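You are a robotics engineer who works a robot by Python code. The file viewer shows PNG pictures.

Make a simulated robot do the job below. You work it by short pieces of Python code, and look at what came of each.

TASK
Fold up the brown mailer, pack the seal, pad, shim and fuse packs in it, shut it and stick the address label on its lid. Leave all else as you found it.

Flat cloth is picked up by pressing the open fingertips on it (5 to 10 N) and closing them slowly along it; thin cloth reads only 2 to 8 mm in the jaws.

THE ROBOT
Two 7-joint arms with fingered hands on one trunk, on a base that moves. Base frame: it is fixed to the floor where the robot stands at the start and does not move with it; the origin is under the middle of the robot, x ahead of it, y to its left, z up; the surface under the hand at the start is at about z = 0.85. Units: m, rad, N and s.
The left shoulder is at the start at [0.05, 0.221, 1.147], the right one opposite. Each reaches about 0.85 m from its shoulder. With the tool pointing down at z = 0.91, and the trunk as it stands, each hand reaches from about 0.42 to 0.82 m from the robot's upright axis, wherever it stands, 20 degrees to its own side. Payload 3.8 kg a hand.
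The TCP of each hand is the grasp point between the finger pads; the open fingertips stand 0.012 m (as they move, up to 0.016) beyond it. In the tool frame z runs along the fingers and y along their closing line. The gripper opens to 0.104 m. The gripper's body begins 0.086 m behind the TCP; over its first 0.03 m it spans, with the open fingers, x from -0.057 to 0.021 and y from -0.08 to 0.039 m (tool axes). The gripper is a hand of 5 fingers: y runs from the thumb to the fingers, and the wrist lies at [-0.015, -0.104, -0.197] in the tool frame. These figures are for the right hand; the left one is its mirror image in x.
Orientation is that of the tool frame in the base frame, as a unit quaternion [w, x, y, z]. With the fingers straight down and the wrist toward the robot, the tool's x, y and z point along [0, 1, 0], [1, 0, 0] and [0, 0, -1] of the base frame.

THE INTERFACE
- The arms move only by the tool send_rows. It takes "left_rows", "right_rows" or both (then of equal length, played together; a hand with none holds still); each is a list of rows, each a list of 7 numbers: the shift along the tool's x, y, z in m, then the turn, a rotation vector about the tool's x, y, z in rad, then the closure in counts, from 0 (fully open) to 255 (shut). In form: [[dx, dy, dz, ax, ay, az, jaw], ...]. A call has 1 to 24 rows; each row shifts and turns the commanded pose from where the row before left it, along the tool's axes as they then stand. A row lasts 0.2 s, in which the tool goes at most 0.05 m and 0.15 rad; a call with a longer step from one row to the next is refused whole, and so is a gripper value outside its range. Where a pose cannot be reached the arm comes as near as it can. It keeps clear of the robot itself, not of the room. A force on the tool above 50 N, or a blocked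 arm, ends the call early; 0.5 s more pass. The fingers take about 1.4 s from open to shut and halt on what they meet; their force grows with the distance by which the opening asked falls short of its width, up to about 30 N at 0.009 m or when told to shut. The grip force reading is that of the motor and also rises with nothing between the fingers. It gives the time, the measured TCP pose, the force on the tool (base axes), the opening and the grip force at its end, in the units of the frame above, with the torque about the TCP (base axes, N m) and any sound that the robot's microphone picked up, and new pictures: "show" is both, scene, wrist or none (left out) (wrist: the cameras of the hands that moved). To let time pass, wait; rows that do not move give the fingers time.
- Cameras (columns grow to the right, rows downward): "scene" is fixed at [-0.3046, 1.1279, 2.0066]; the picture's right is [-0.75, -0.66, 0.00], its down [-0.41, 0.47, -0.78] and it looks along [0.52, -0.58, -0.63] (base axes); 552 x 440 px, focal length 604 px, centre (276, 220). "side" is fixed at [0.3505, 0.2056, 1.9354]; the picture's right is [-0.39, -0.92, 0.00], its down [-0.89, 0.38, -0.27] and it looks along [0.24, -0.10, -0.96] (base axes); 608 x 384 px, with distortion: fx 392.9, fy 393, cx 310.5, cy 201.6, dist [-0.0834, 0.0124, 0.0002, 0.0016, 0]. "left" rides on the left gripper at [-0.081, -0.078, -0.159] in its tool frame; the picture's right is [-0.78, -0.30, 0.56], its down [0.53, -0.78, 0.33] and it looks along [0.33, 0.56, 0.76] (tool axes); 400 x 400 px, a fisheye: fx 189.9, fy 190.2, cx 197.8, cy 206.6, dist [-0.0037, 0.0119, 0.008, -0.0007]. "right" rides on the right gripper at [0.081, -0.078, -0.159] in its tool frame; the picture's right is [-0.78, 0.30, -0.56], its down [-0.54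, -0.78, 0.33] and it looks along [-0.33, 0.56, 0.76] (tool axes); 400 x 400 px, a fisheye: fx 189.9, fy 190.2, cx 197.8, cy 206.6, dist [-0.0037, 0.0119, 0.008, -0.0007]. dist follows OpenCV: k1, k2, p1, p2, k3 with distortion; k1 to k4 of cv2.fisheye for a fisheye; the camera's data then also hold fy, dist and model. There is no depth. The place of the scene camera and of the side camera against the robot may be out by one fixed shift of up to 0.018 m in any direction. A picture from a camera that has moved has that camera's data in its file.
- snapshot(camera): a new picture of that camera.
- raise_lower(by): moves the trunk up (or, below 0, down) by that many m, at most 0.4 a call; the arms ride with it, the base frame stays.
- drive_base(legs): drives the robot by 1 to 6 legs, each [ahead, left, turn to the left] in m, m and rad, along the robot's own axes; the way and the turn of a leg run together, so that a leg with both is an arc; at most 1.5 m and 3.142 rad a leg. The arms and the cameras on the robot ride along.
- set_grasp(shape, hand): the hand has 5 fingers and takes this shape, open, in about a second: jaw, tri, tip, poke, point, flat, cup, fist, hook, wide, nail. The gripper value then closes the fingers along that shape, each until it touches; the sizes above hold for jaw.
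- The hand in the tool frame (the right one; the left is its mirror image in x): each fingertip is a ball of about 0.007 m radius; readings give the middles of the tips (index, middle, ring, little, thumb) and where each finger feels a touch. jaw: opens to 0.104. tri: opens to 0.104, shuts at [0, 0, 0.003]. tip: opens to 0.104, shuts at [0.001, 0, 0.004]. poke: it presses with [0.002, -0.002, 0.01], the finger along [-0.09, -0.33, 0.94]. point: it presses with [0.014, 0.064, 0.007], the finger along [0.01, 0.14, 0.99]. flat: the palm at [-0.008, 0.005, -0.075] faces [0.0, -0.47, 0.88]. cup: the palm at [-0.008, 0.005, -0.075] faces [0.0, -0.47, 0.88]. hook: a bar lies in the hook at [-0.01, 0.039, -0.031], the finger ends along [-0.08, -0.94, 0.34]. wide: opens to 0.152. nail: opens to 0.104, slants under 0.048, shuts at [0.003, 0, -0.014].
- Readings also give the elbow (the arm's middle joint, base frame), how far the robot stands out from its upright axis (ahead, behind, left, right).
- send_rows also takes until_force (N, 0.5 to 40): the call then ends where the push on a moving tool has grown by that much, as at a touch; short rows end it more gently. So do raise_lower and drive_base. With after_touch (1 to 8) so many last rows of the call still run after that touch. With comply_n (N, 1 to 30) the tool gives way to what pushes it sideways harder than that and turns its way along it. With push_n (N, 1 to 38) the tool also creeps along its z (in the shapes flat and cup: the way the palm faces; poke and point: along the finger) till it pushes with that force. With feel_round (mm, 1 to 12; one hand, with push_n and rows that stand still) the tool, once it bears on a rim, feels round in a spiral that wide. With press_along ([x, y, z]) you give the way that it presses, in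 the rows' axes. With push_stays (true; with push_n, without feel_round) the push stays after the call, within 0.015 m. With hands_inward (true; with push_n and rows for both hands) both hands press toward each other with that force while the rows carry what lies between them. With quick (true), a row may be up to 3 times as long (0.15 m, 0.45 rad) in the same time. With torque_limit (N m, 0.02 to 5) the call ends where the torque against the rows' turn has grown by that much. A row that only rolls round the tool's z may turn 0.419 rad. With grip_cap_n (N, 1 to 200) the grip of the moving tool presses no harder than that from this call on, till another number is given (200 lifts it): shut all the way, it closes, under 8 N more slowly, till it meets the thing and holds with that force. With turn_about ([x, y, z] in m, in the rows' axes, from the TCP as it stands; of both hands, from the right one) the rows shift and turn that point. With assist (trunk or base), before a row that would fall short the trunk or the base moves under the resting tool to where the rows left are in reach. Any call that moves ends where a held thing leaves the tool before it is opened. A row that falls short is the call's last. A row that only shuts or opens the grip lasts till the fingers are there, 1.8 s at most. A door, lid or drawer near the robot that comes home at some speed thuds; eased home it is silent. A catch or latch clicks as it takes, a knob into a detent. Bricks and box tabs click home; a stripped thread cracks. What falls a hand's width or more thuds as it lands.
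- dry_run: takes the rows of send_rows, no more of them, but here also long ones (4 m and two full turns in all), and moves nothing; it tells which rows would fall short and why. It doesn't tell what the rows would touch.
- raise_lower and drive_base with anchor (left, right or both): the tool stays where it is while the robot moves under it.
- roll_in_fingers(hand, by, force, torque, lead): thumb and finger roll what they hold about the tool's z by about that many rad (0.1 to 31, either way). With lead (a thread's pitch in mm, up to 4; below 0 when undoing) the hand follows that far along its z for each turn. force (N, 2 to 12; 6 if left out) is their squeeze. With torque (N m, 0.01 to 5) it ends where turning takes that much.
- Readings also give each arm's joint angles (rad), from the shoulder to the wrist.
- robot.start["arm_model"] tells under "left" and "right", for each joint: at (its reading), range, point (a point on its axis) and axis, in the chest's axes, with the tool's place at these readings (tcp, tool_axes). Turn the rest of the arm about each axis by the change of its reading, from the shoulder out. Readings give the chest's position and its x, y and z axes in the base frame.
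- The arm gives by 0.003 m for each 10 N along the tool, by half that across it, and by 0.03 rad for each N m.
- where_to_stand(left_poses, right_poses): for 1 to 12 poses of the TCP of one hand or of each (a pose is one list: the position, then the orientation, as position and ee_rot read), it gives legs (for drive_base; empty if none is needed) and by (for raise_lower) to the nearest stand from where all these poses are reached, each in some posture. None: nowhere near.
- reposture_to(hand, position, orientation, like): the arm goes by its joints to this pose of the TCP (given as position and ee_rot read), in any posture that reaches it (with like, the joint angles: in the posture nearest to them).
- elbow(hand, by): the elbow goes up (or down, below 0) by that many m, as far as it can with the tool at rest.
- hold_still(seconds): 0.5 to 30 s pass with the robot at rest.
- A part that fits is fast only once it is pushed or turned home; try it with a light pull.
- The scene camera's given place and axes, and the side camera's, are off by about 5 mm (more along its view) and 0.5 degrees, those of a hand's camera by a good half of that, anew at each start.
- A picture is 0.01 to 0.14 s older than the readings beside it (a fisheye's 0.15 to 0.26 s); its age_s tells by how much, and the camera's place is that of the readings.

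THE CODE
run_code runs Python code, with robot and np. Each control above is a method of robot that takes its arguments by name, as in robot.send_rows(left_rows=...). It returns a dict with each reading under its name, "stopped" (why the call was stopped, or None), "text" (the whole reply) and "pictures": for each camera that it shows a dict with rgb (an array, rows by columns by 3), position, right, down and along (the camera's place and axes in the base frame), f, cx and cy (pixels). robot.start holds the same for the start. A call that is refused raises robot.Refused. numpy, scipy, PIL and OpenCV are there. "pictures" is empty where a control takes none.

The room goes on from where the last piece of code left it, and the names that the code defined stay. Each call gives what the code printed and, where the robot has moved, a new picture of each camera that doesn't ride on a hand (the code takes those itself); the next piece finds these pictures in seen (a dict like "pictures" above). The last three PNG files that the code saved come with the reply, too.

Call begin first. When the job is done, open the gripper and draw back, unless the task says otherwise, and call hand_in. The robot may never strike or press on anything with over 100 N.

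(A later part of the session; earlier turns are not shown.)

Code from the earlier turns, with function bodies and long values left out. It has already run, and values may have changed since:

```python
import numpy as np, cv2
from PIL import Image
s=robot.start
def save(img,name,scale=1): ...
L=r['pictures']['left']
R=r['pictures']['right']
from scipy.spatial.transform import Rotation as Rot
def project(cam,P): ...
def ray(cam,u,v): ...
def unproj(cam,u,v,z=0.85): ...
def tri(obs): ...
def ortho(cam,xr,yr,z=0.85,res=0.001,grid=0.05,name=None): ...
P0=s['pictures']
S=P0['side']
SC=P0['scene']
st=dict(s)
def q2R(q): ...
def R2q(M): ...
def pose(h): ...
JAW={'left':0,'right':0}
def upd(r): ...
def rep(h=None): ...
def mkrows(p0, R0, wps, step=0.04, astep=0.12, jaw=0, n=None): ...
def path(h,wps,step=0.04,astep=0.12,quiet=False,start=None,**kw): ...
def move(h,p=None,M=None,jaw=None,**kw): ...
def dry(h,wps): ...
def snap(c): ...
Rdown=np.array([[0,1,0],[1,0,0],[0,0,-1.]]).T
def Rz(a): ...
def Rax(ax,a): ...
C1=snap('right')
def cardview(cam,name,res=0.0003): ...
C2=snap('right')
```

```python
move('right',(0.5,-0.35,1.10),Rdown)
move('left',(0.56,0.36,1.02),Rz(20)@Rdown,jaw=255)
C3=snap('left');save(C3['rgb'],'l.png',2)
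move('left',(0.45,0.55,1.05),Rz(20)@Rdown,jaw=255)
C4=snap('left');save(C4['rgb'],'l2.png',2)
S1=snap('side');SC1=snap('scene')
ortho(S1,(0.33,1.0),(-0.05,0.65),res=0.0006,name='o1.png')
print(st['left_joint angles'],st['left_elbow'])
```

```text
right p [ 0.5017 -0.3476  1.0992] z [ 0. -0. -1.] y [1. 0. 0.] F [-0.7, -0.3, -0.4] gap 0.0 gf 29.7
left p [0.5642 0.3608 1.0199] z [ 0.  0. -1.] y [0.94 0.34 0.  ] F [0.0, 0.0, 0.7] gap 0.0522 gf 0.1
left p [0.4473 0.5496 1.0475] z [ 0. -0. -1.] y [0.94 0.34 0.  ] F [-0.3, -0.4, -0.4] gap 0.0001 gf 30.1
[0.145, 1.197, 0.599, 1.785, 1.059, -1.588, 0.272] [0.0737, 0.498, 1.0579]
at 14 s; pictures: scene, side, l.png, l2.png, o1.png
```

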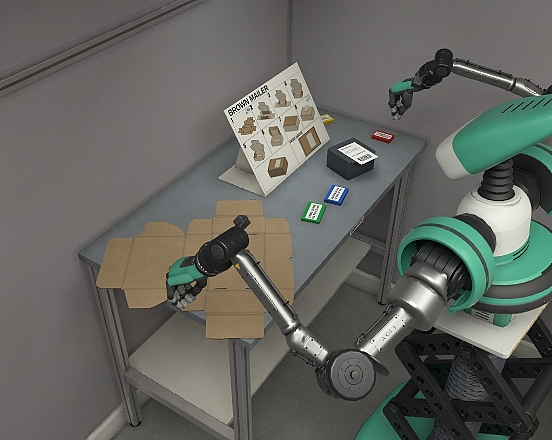

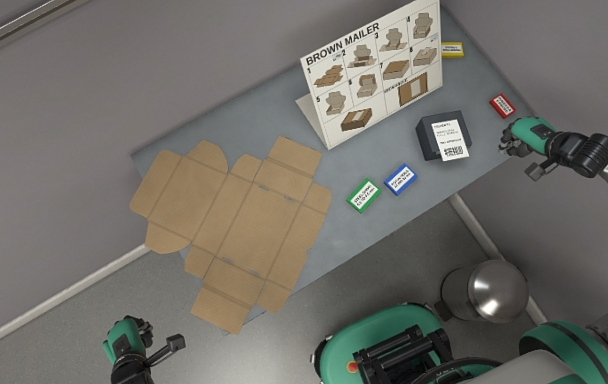

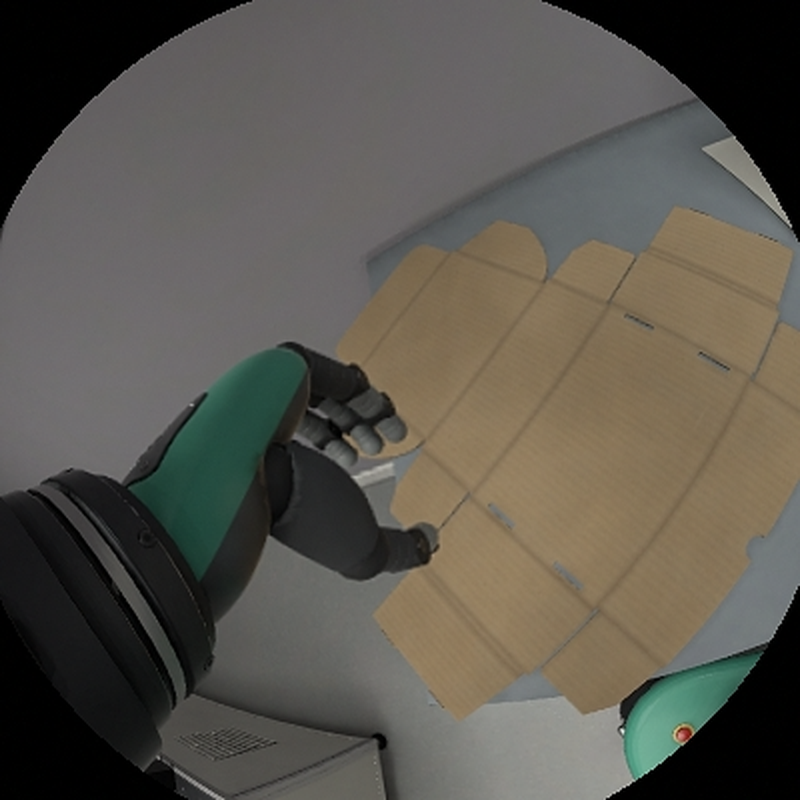

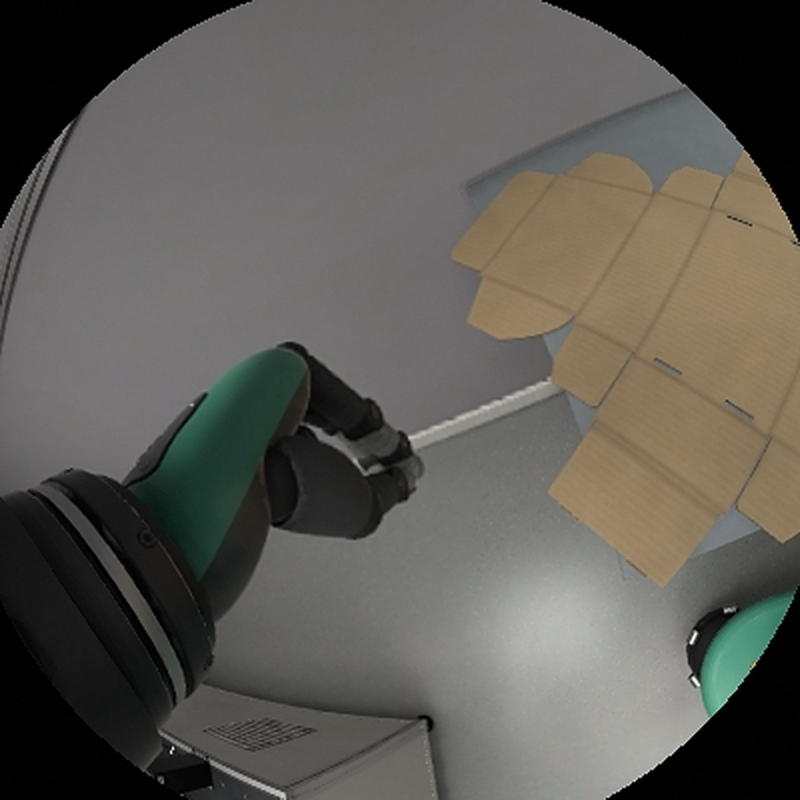

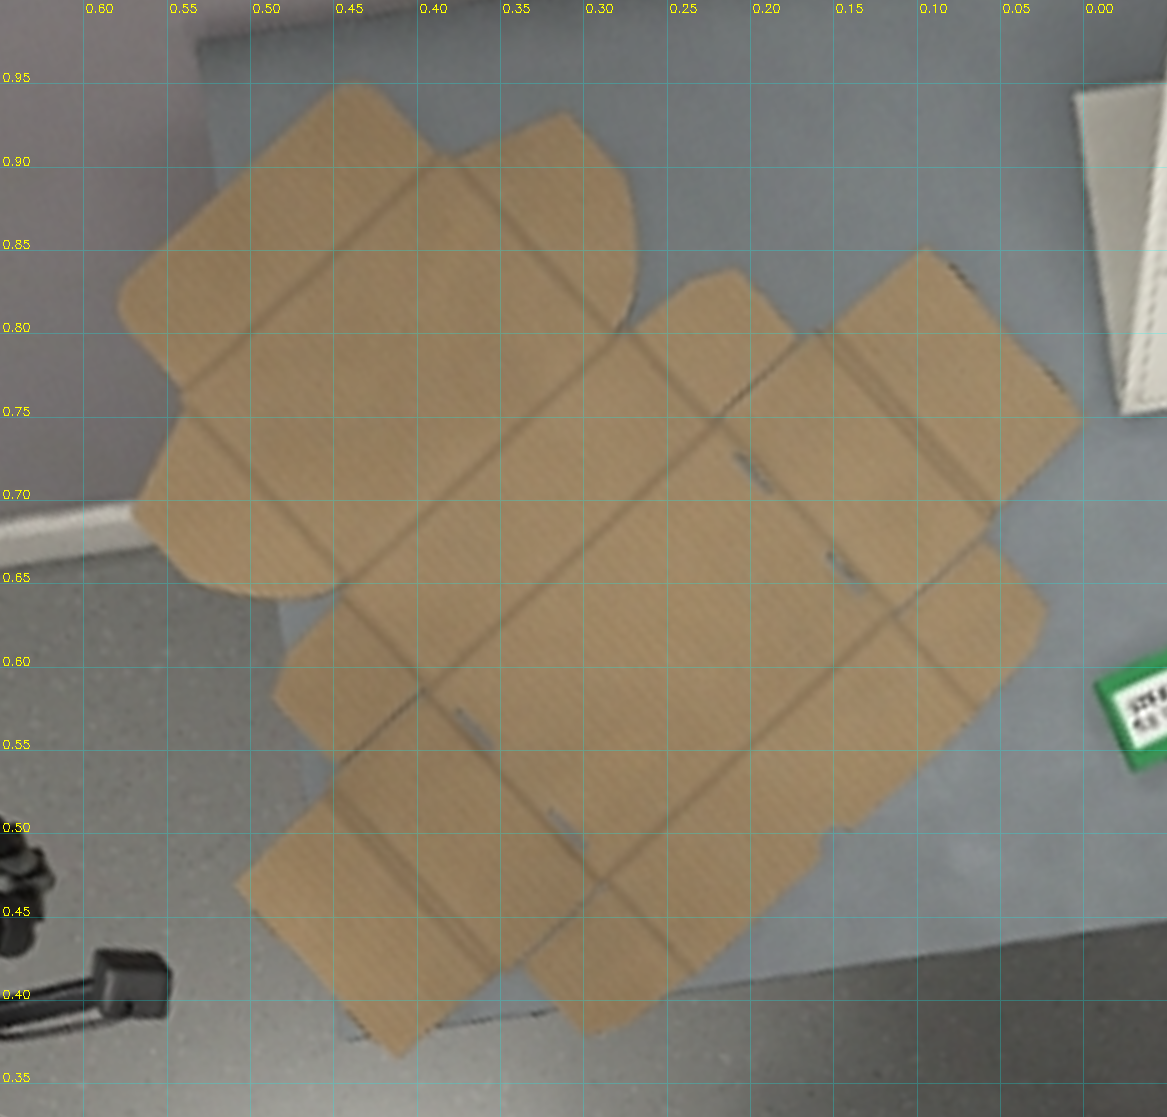

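```python
BOX={'c':np.array([0.611,0.254,0.85]),'a':42.6}
def bR(): 
    a=np.radians(BOX['a']);return np.array([[np.sin(a),-np.cos(a),0],[np.cos(a),np.sin(a),0],[0,0,1]]).T
def B(u,v,w=0): return BOX['c']+bR()@np.array([u,v,w])
def toB(p): return bR().T@(np.array(p)-BOX['c'])
def bortho(cam,ur=(-0.32,0.32),vr=(-0.2,0.42),w=0.002,res=0.0005,grid=0.02,name=None):
    vs=np.arange(vr[1],vr[0],-res);us=np.arange(ur[0],ur[1],res)
    V,U=np.meshgrid(vs,us,indexing='ij')
    P=BOX['c']+np.c_[U.ravel(),V.ravel(),np.full(U.size,w)]@bR().T
    uv=project(cam,P).astype(np.float32)
    img=np.ascontiguousarray(cv2.remap(cam['rgb'],uv[:,0].reshape(U.shape),uv[:,1].reshape(U.shape),cv2.INTER_CUBIC))
    if grid:
        ov=img.copy()
        for x in np.arange(np.ceil(vr[0]/grid)*grid,vr[1],grid):
            i=int(round((vr[1]-x)/res));cv2.line(ov,(0,i),(img.shape[1],i),(0,255,255),1)
        for y in np.arange(np.ceil(ur[0]/grid)*grid,ur[1],grid):
            j=int(round((y-ur[0])/res));cv2.line(ov,(j,0),(j,img.shape[0]),(0,255,255),1)
        img=cv2.addWeighted(ov,0.18,img,0.82,0)
        for x in np.arange(np.ceil(vr[0]/grid)*grid,vr[1],grid):
            i=int(round((vr[1]-x)/res));cv2.putText(img,'%d'%round(x*1000),(2,i-2),0,0.4,(255,255,0),1)
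        for y in np.arange(np.ceil(ur[0]/grid)*grid,ur[1],grid):
            j=int(round((y-ur[0])/res));cv2.putText(img,'%d'%round(y*1000),(j+2,12),0,0.35,(255,255,0),1)
    if name: Image.fromarray(img).save(name)
    return img
bortho(S1,name='o1.png');bortho(C3,name='o2.png');bortho(C4,name='o3.png')
```

```text
at 14 s; pictures: o1.png, o2.png, o3.png
```

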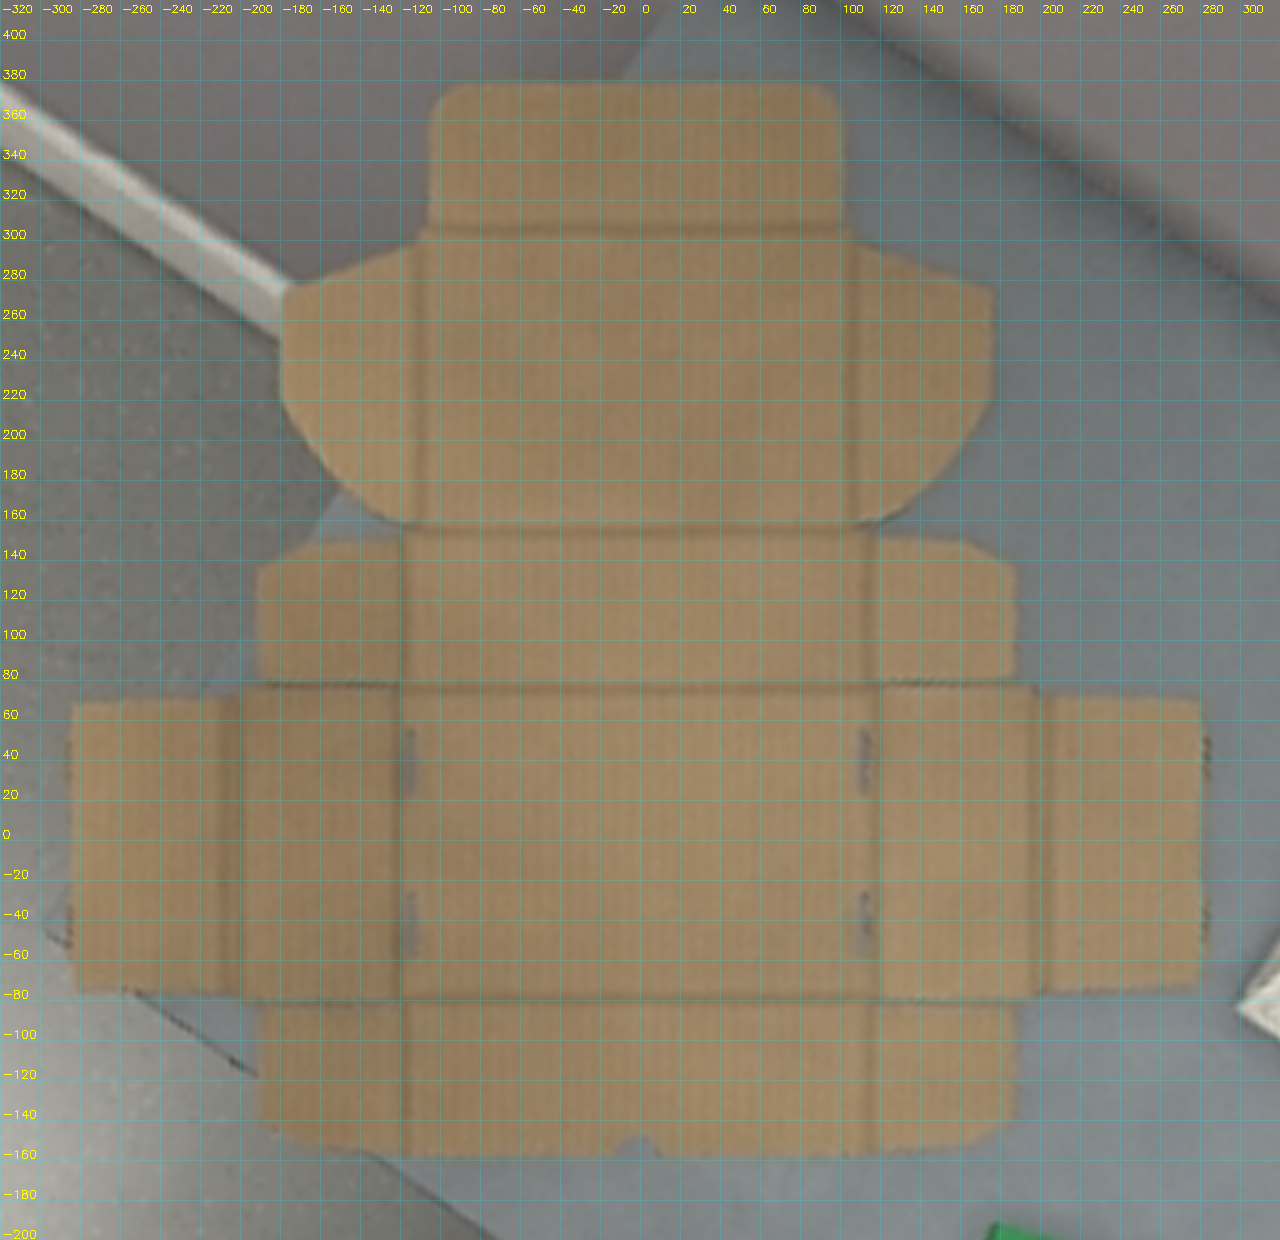

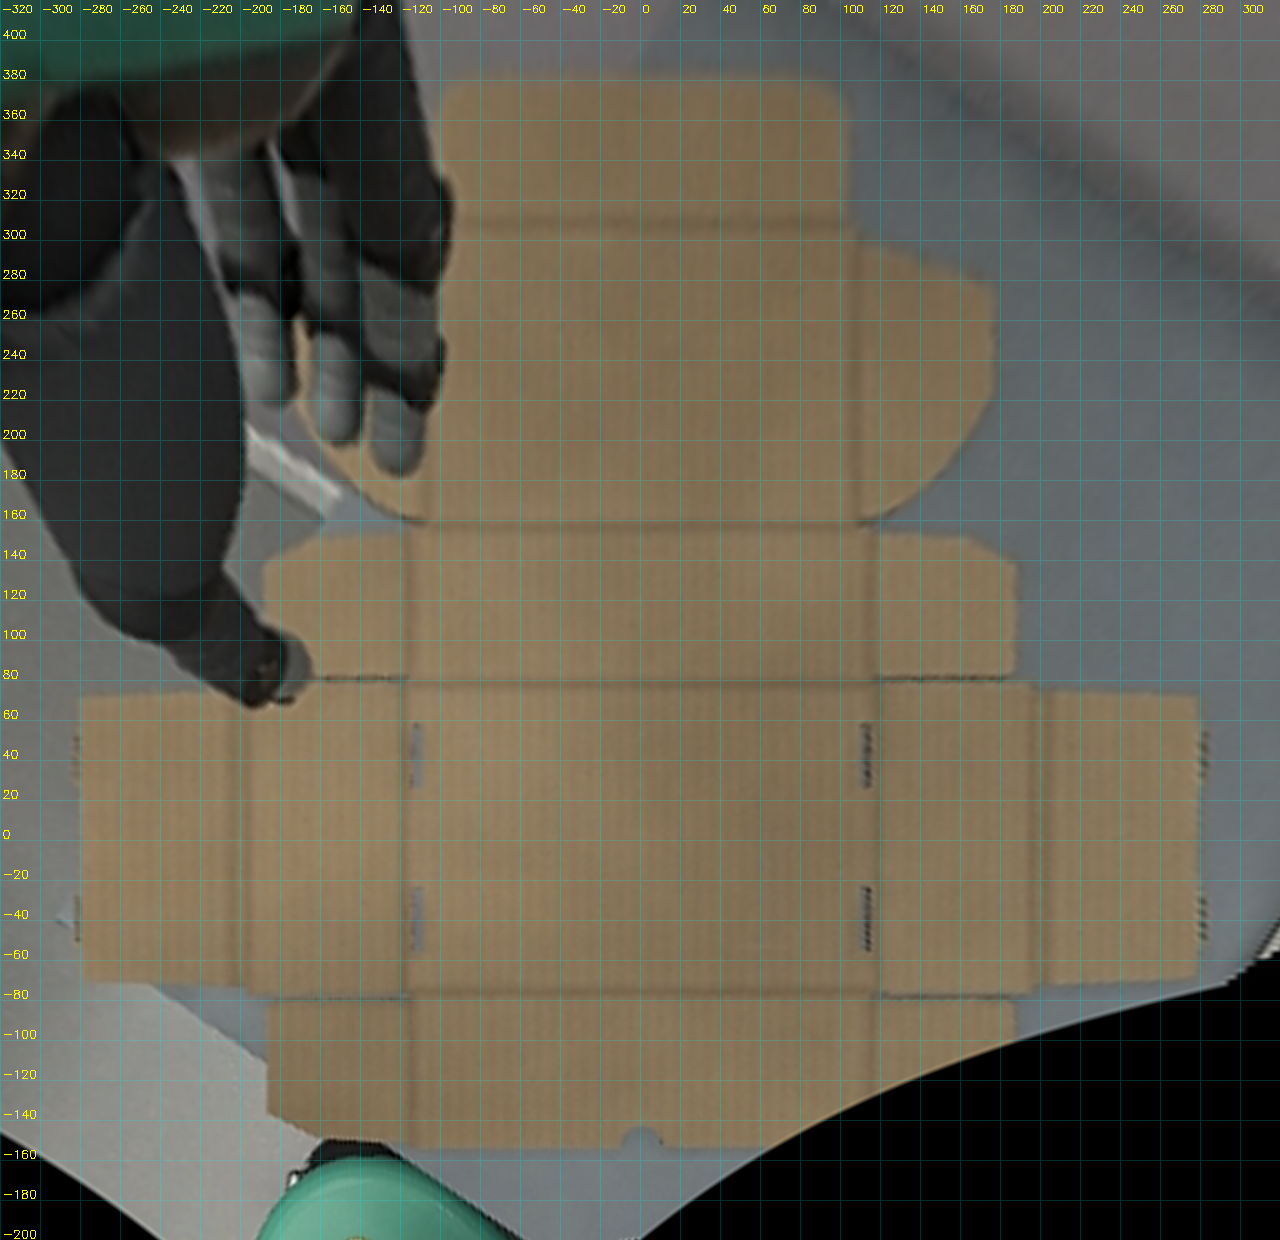

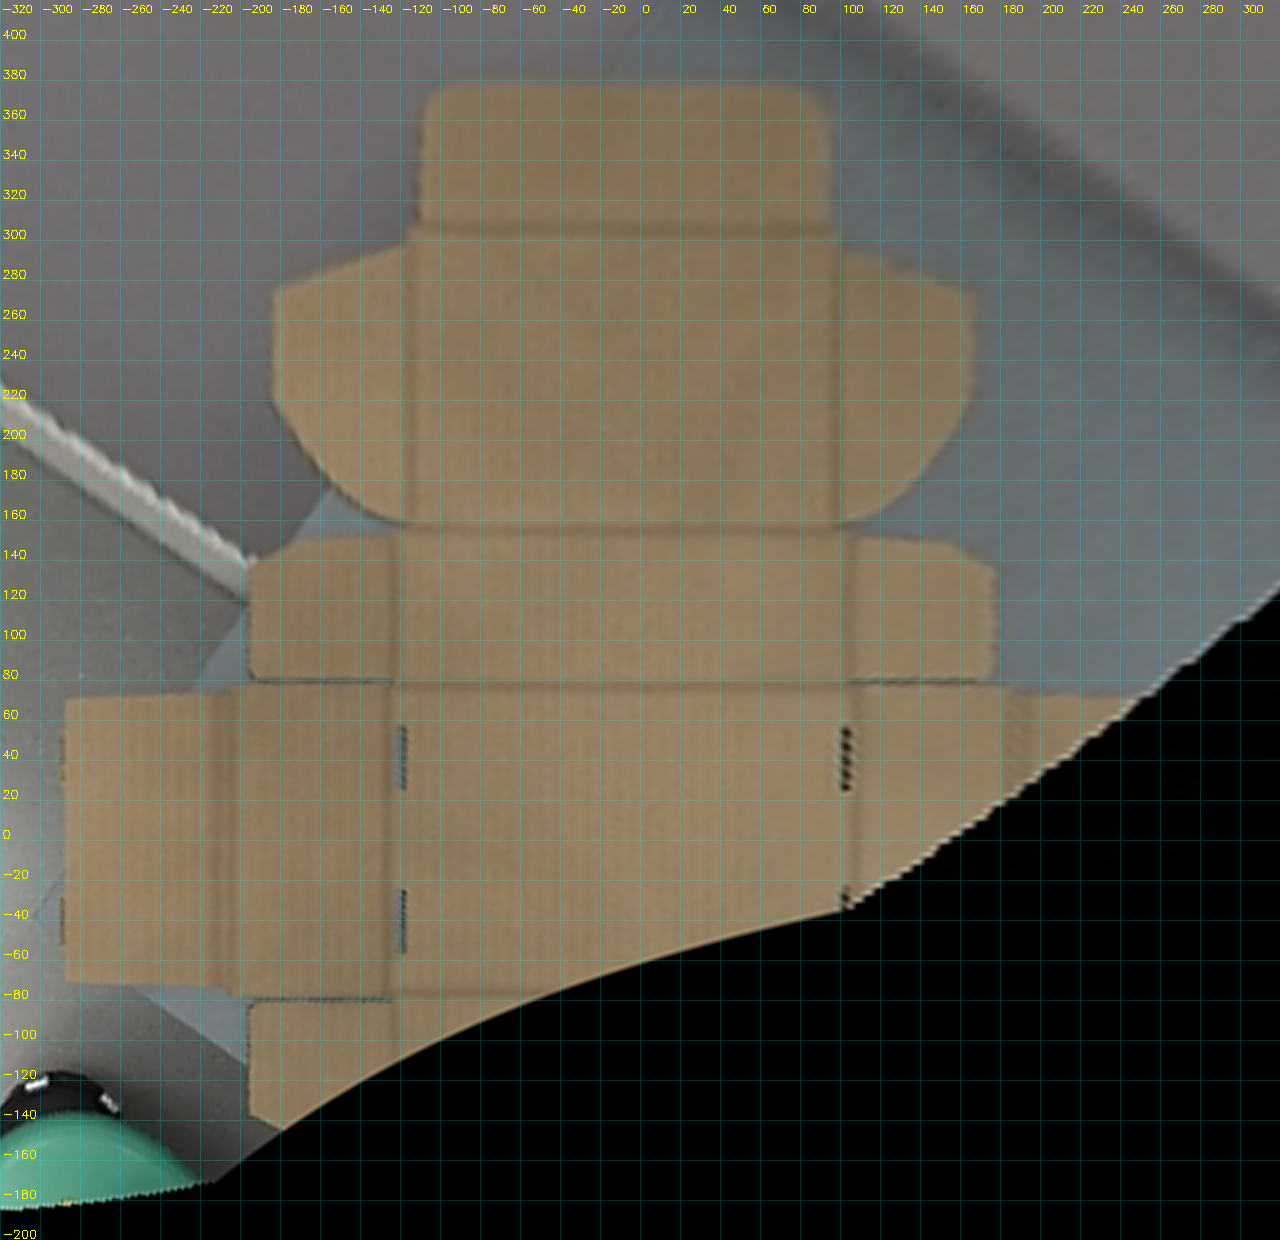

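```python
BOX['c']=B(-0.001,-0.0005,0)
robot.hold_still(seconds=0.5)
C4=snap('left')
print(unproj(C4,215,361,0),unproj(C3,191,371,0))
ortho(C4,(-0.8,1.2),(-0.5,1.9),z=0,res=0.002,grid=0.2,name='o1.png')
ortho(S1,(-0.8,1.2),(-1.0,1.4),z=0,res=0.002,grid=0.2,name='o2.png')
bortho(C4,name='o3.png')
print(robot.hold_still(seconds=0.5)['text'])
```

```text
[-0.1678  1.1256  0.    ] [-0.1618  1.1188  0.    ]
time: 14.5
left_position: [0.4465, 0.5479, 1.0475]
left_ee_rot: [-0.001, 0.574, 0.819, 0.0]
left_contact_force: [-0.2, 0.5, 0.7]
left_mean force: [0.12, 0.1, -0.01]
left_moment: [0.01, 0.02, 0.0]
left_finger_gap: 0.0001
left_gripper_force: 29.7
left_shape: jaw
left_fingertips: [[-0.0072, 0.0055, 0.0044], [0.0067, 0.0019, 0.0028], [0.0266, 0.0035, 0.0001], [0.0428, 0.0057, -0.0111], [-0.0014, 0.0, 0.0014]]
left_joint angles: [0.148, 1.199, 0.593, 1.785, 1.058, -1.59, 0.276]
left_elbow: [0.0754, 0.4985, 1.0597]
right_position: [0.5023, -0.3478, 1.099]
right_ee_rot: [-0.001, 0.707, 0.707, -0.003]
right_contact_force: [-0.3, -0.3, 0.7]
right_mean force: [0.13, 0.11, 0.19]
right_moment: [0.02, 0.02, 0.01]
right_finger_gap: 0.0
right_gripper_force: 30.4
right_shape: jaw
right_fingertips: [[0.0073, 0.0039, 0.0047], [-0.0089, 0.0029, 0.003], [-0.0264, 0.0041, -0.0002], [-0.0432, 0.006, -0.0125], [-0.0006, -0.0006, 0.0005]]
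right_joint angles: [-0.389, 1.798, 0.862, 1.923, 1.543, -1.243, 0.55]
right_elbow: [0.1104, -0.5008, 1.2151]
trunk travel left (down, up): [-0.225, 0.231]
robot x, y, heading: [0.0006, -0.0027, 0.002]
stands out: [0.547, 0.316, 0.616, 0.571]
chest position: [0.0102, 0.0001, 1.1546]
chest axes: [[0.9903, 0.0, -0.1387], [0.0, 1.0, -0.0001], [0.1387, 0.0001, 0.9903]]
at 15 s; pictures: scene, side, o1.png, o2.png, o3.png
```

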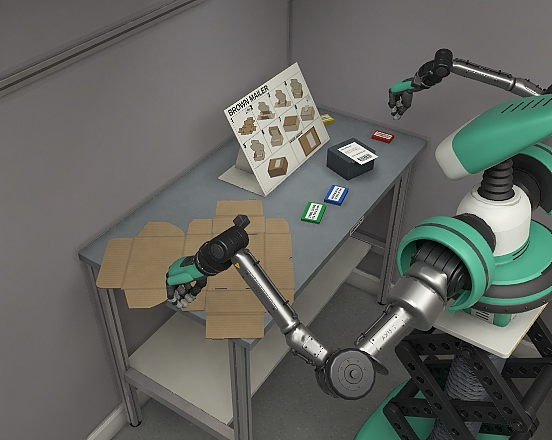

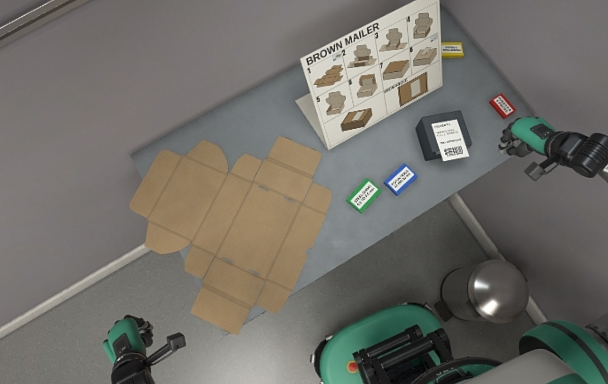

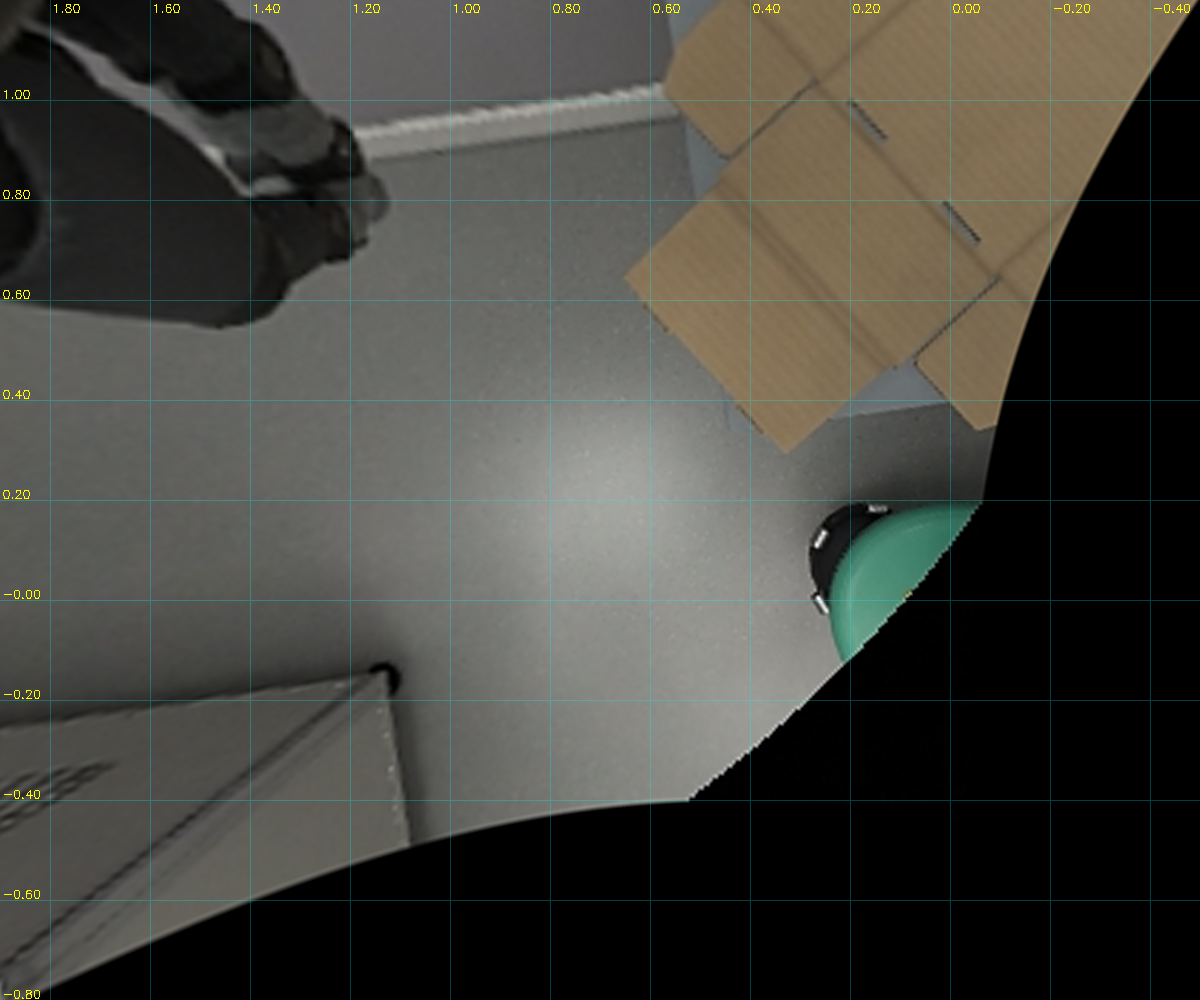

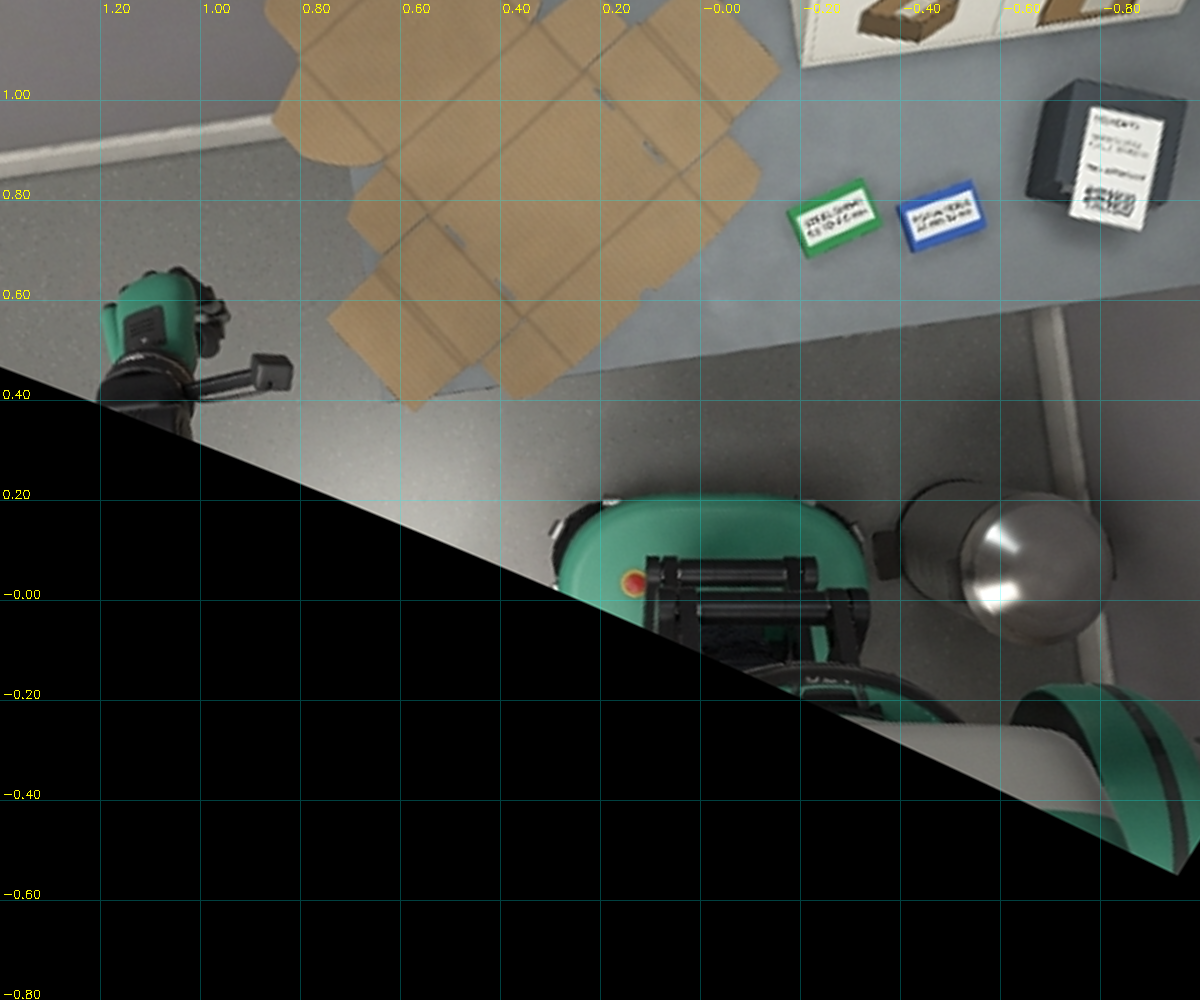

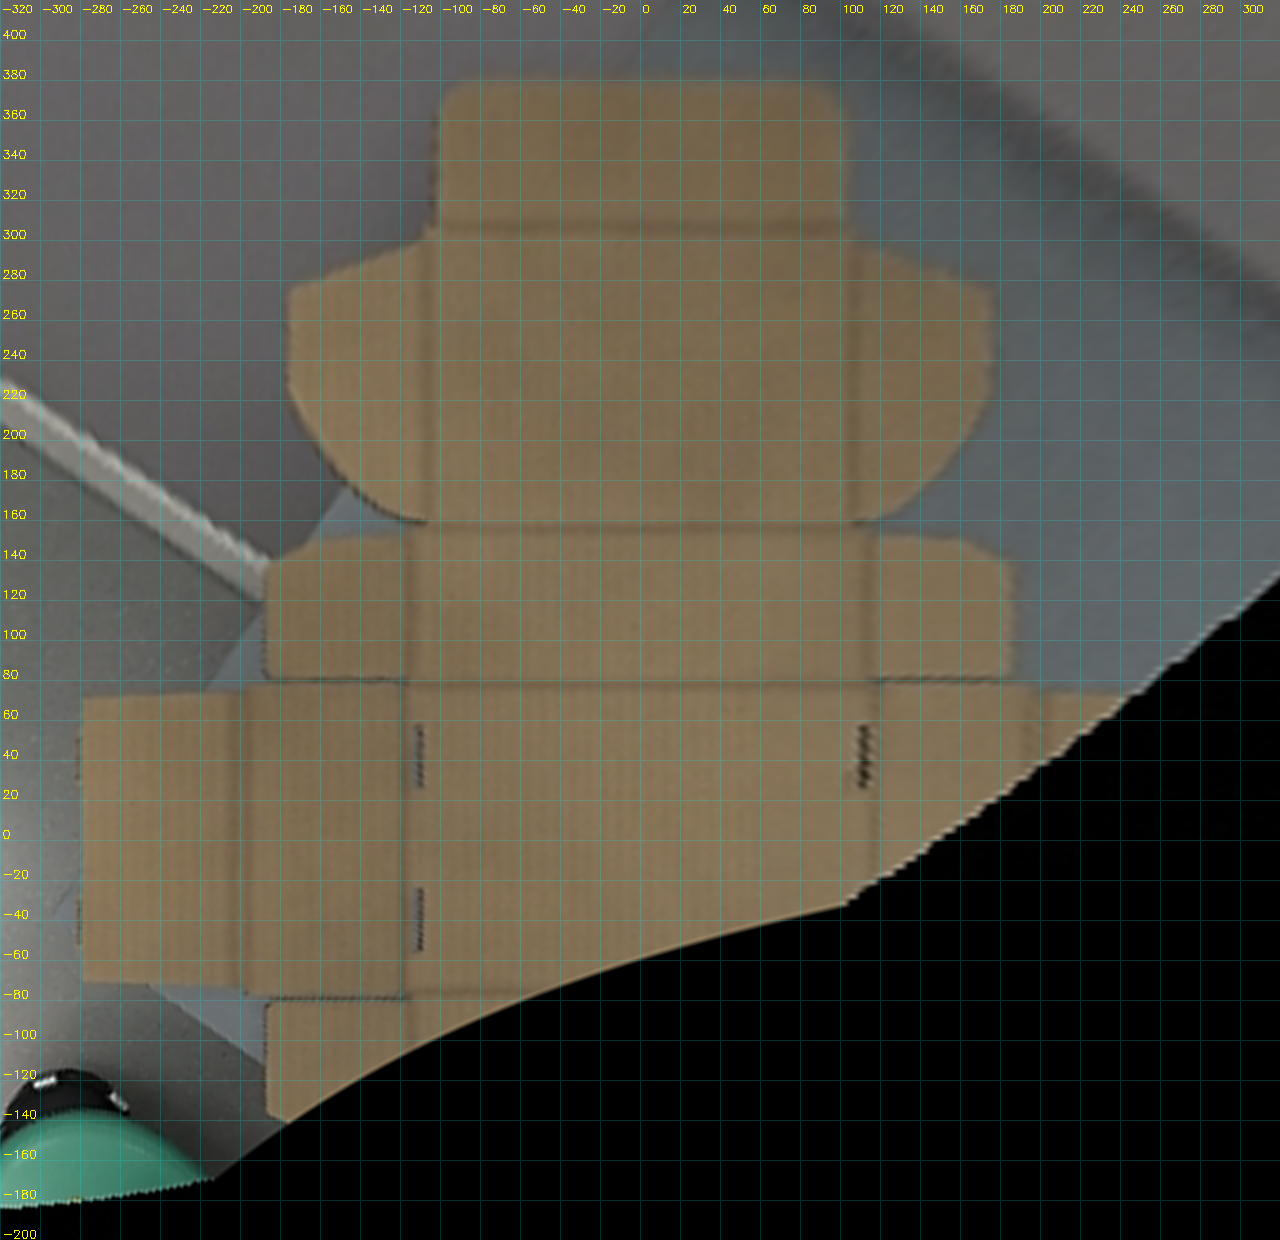

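```python
ims=[];SH={}
def shape(h,sh):
    r=upd(robot.set_grasp(shape=sh,hand=h));JAW[h]=0;return r
for sh in ['point','poke','flat','hook','tip','tri','nail','jaw']:
    r=shape('left',sh);upd(robot.hold_still(seconds=0.5))
    SH[sh]=np.array(st['left_fingertips']);print(sh,SH[sh].round(3).tolist())
    a=snap('left')['rgb'];b=snap('scene')['rgb'][215:335,150:270]
    b=cv2.resize(b,(400,400),interpolation=cv2.INTER_CUBIC)
    ims.append(np.vstack([a,b]))
save(np.hstack(ims[:4]),'a.png');save(np.hstack(ims[4:]),'b.png')
```

```text
point [[-0.014, 0.059, 0.003], [0.01, -0.008, -0.057], [0.025, -0.01, -0.062], [0.037, -0.01, -0.067], [-0.018, 0.031, -0.028]]
poke [[-0.002, 0.001, 0.002], [0.008, -0.004, -0.047], [0.024, -0.008, -0.055], [0.036, -0.008, -0.062], [-0.007, -0.003, -0.041]]
flat [[-0.011, 0.093, -0.019], [0.01, 0.106, -0.019], [0.032, 0.097, -0.025], [0.055, 0.075, -0.036], [-0.04, 0.056, -0.047]]
hook [[-0.009, 0.033, -0.016], [0.01, 0.037, -0.011], [0.028, 0.031, -0.015], [0.047, 0.022, -0.03], [-0.049, 0.049, -0.042]]
tip [[-0.0, 0.058, 0.003], [0.008, -0.003, -0.048], [0.025, -0.007, -0.055], [0.037, -0.009, -0.062], [-0.001, -0.058, 0.002]]
tri [[-0.008, 0.057, 0.004], [0.01, 0.059, 0.004], [0.025, -0.007, -0.055], [0.037, -0.009, -0.062], [-0.001, -0.058, 0.002]]
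nail [[-0.001, 0.058, 0.002], [0.009, -0.004, -0.047], [0.025, -0.007, -0.055], [0.037, -0.009, -0.062], [-0.001, -0.058, 0.002]]
jaw [[-0.006, 0.058, 0.003], [0.011, 0.059, 0.004], [0.028, 0.06, 0.001], [0.043, 0.057, -0.019], [-0.001, -0.058, 0.002]]
at 31 s; pictures: scene, side, a.png, b.png
```

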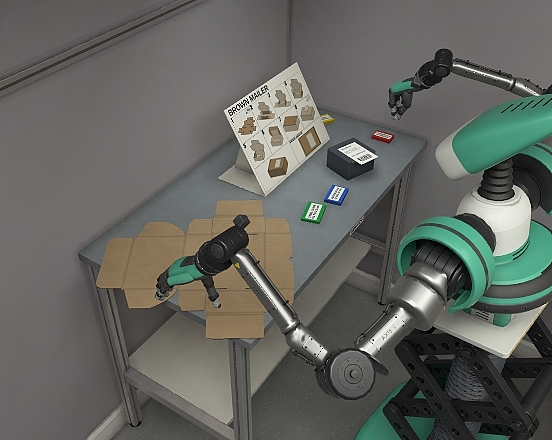

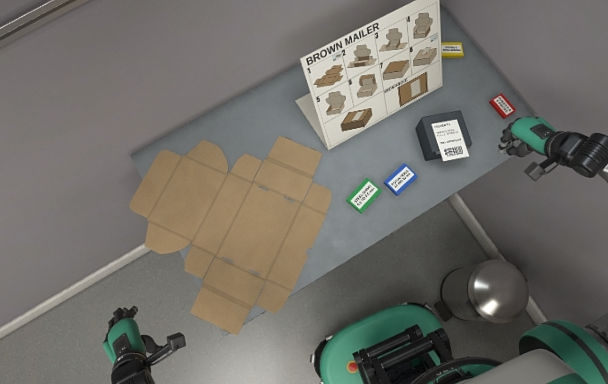

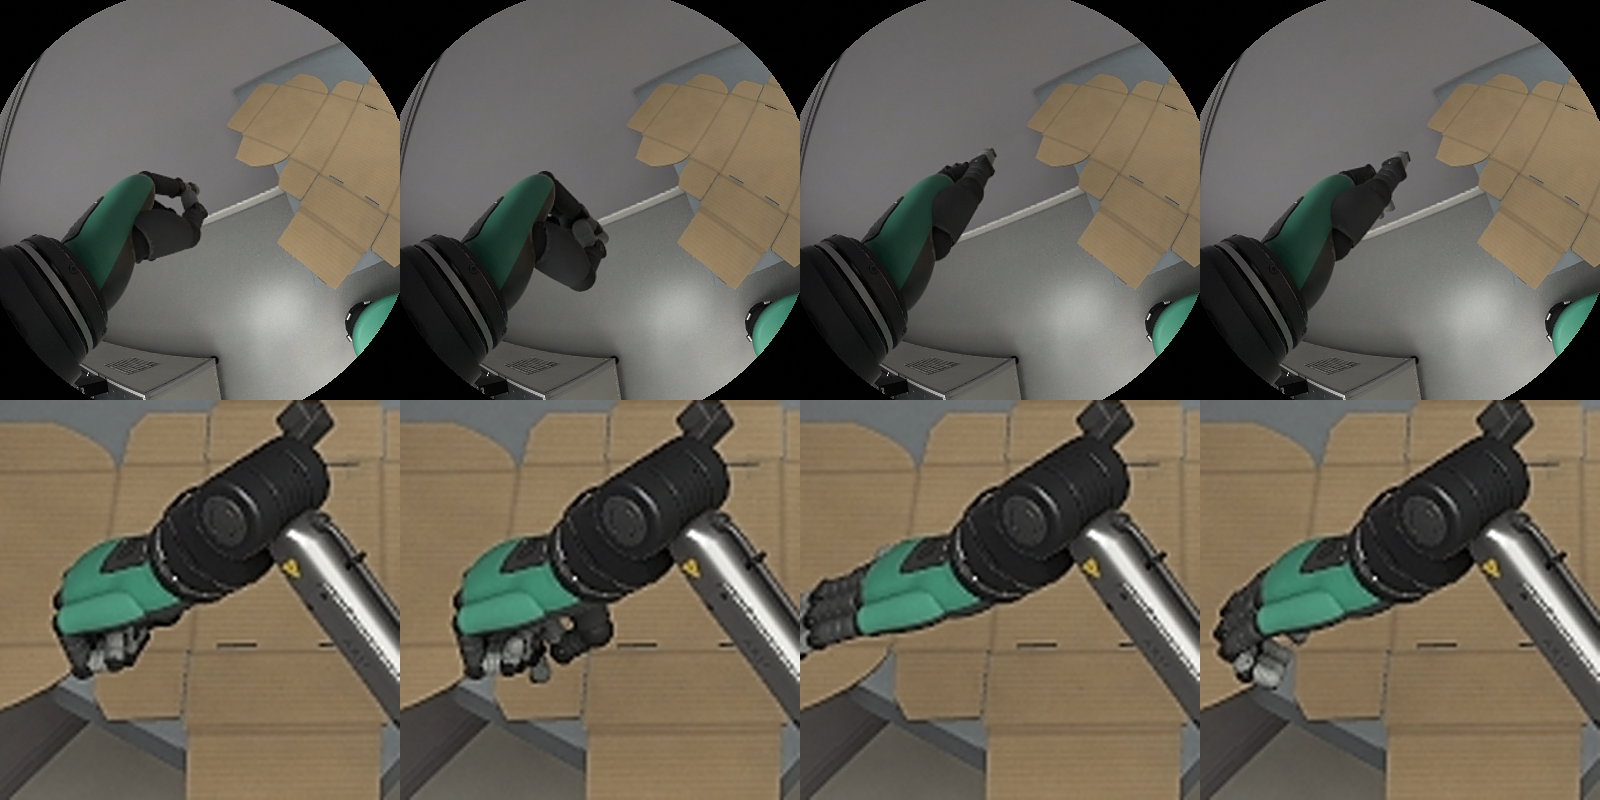

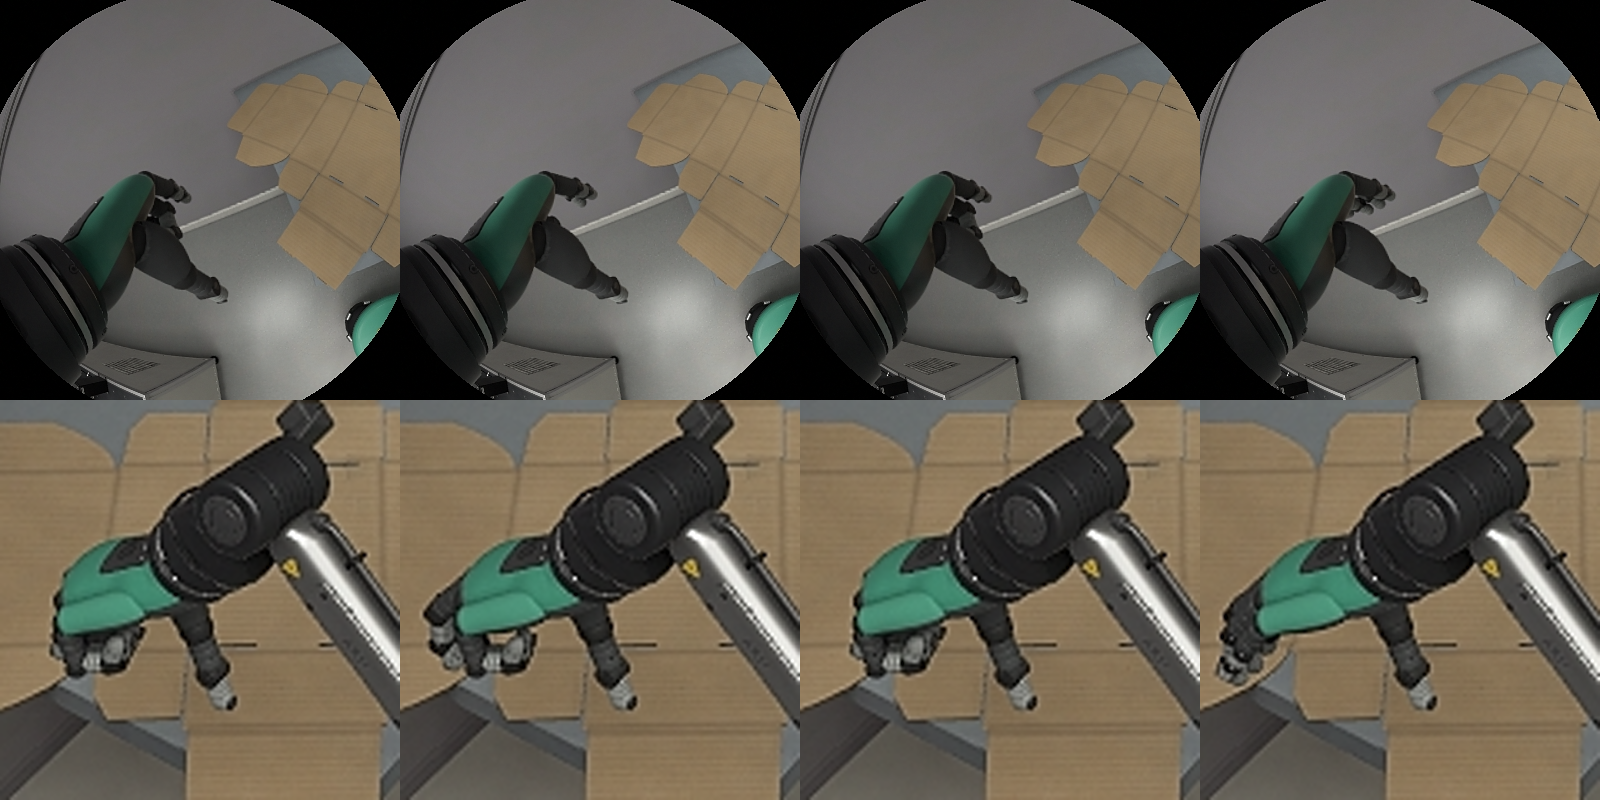

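```python
AM=s['arm_model']
def chest():
    return np.array(st['chest position']),np.array(st['chest axes']).T
def rodr(a,t):
    K=np.array([[0,-a[2],a[1]],[a[2],0,-a[0]],[-a[1],a[0],0]]);return np.eye(3)+np.sin(t)*K+(1-np.cos(t))*K@K
AMn={h:dict(at=np.array(m['at']),pt=np.array(m['point']),ax=np.array([np.array(a)/np.linalg.norm(a) for a in m['axis']]),tcp=np.array(m['tcp']),T=np.array(m['tool_axes']).T,lo=np.array(m['range'])[:,0],hi=np.array(m['range'])[:,1]) for h,m in AM.items()}
def fk(h,q,ch=None,full=False):
    m=AMn[h];t,M=chest() if ch is None else ch
    t=t.copy();pts=[];axs=[]
    for i in range(7):
        pts.append(M@m['pt'][i]+t);axs.append(M@m['ax'][i])
        Ri=rodr(m['ax'][i],q[i]-m['at'][i]);t=t+M@(m['pt'][i]-Ri@m['pt'][i]);M=M@Ri
    p=M@m['tcp']+t;Rr=M@m['T']
    return (p,Rr,np.array(pts),np.array(axs)) if full else (p,Rr)
def ik(h,p,M,q0,ch=None,it=60,center=0.05):
    m=AMn[h];q=np.array(q0,float);mid=(m['lo']+m['hi'])/2;hw=(m['hi']-m['lo'])/2
    for k in range(it):
        pp,Rr,pts,axs=fk(h,q,ch,True)
        e=np.r_[p-pp,0.3*Rot.from_matrix(M@Rr.T).as_rotvec()]
        J=np.r_[np.cross(axs,pp-pts).T,0.3*axs.T]
        Jp=J.T@np.linalg.inv(J@J.T+1e-4*np.eye(6))
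        g=-((q-mid)/hw)**5*center*4
        dq=Jp@e+((np.eye(7)-Jp@J)@g if k<it-10 else 0)
        dq*=min(1,0.3/np.abs(dq).max())
        q=np.clip(q+dq,m['lo']+0.02,m['hi']-0.02)
    pp,Rr,pts,axs=fk(h,q,ch,True)
    err=np.linalg.norm(p-pp)+0.3*np.linalg.norm(Rot.from_matrix(M@Rr.T).as_rotvec())
    return q,err,np.minimum(q-m['lo'],m['hi']-q).min(),pts[3]
for h in ['left','right']:
    print(fk(h,st[h+'_joint angles']),pose(h)[0])
print(fk('left',st['left_joint angles'],full=True)[2])
# table corner
for cam,uv in [(C4,(625/2,579/2))]: print(unproj(cam,*uv),unproj(C4,467/2,188/2))
ortho(C4,(0.33,1.0),(0.1,0.65),res=0.0006,name='o1.png')
```

```text
(array([0.4464, 0.5486, 1.0481]), array([[-0.3399,  0.9404, -0.0013],
       [ 0.9405,  0.34  ,  0.001 ],
       [ 0.0014, -0.0009, -1.    ]])) [0.4466 0.5479 1.0475]
(array([ 0.5009, -0.3489,  1.0993]), array([[ 0.0003,  1.    , -0.0029],
       [ 1.    , -0.0003, -0.0016],
       [-0.0016, -0.0029, -1.    ]])) [ 0.5032 -0.3476  1.0986]
[[0.0486 0.1515 1.1485]
 [0.0486 0.2205 1.1485]
 [0.049  0.3022 1.1167]
 [0.074  0.4986 1.058 ]
 [0.1638 0.5268 1.1131]
 [0.3433 0.527  1.2454]
 [0.3744 0.5383 1.2015]]
[0.3763 0.451  0.85  ] [0.9598 0.5348 0.85  ]
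at 31 s; pictures: o1.png
```

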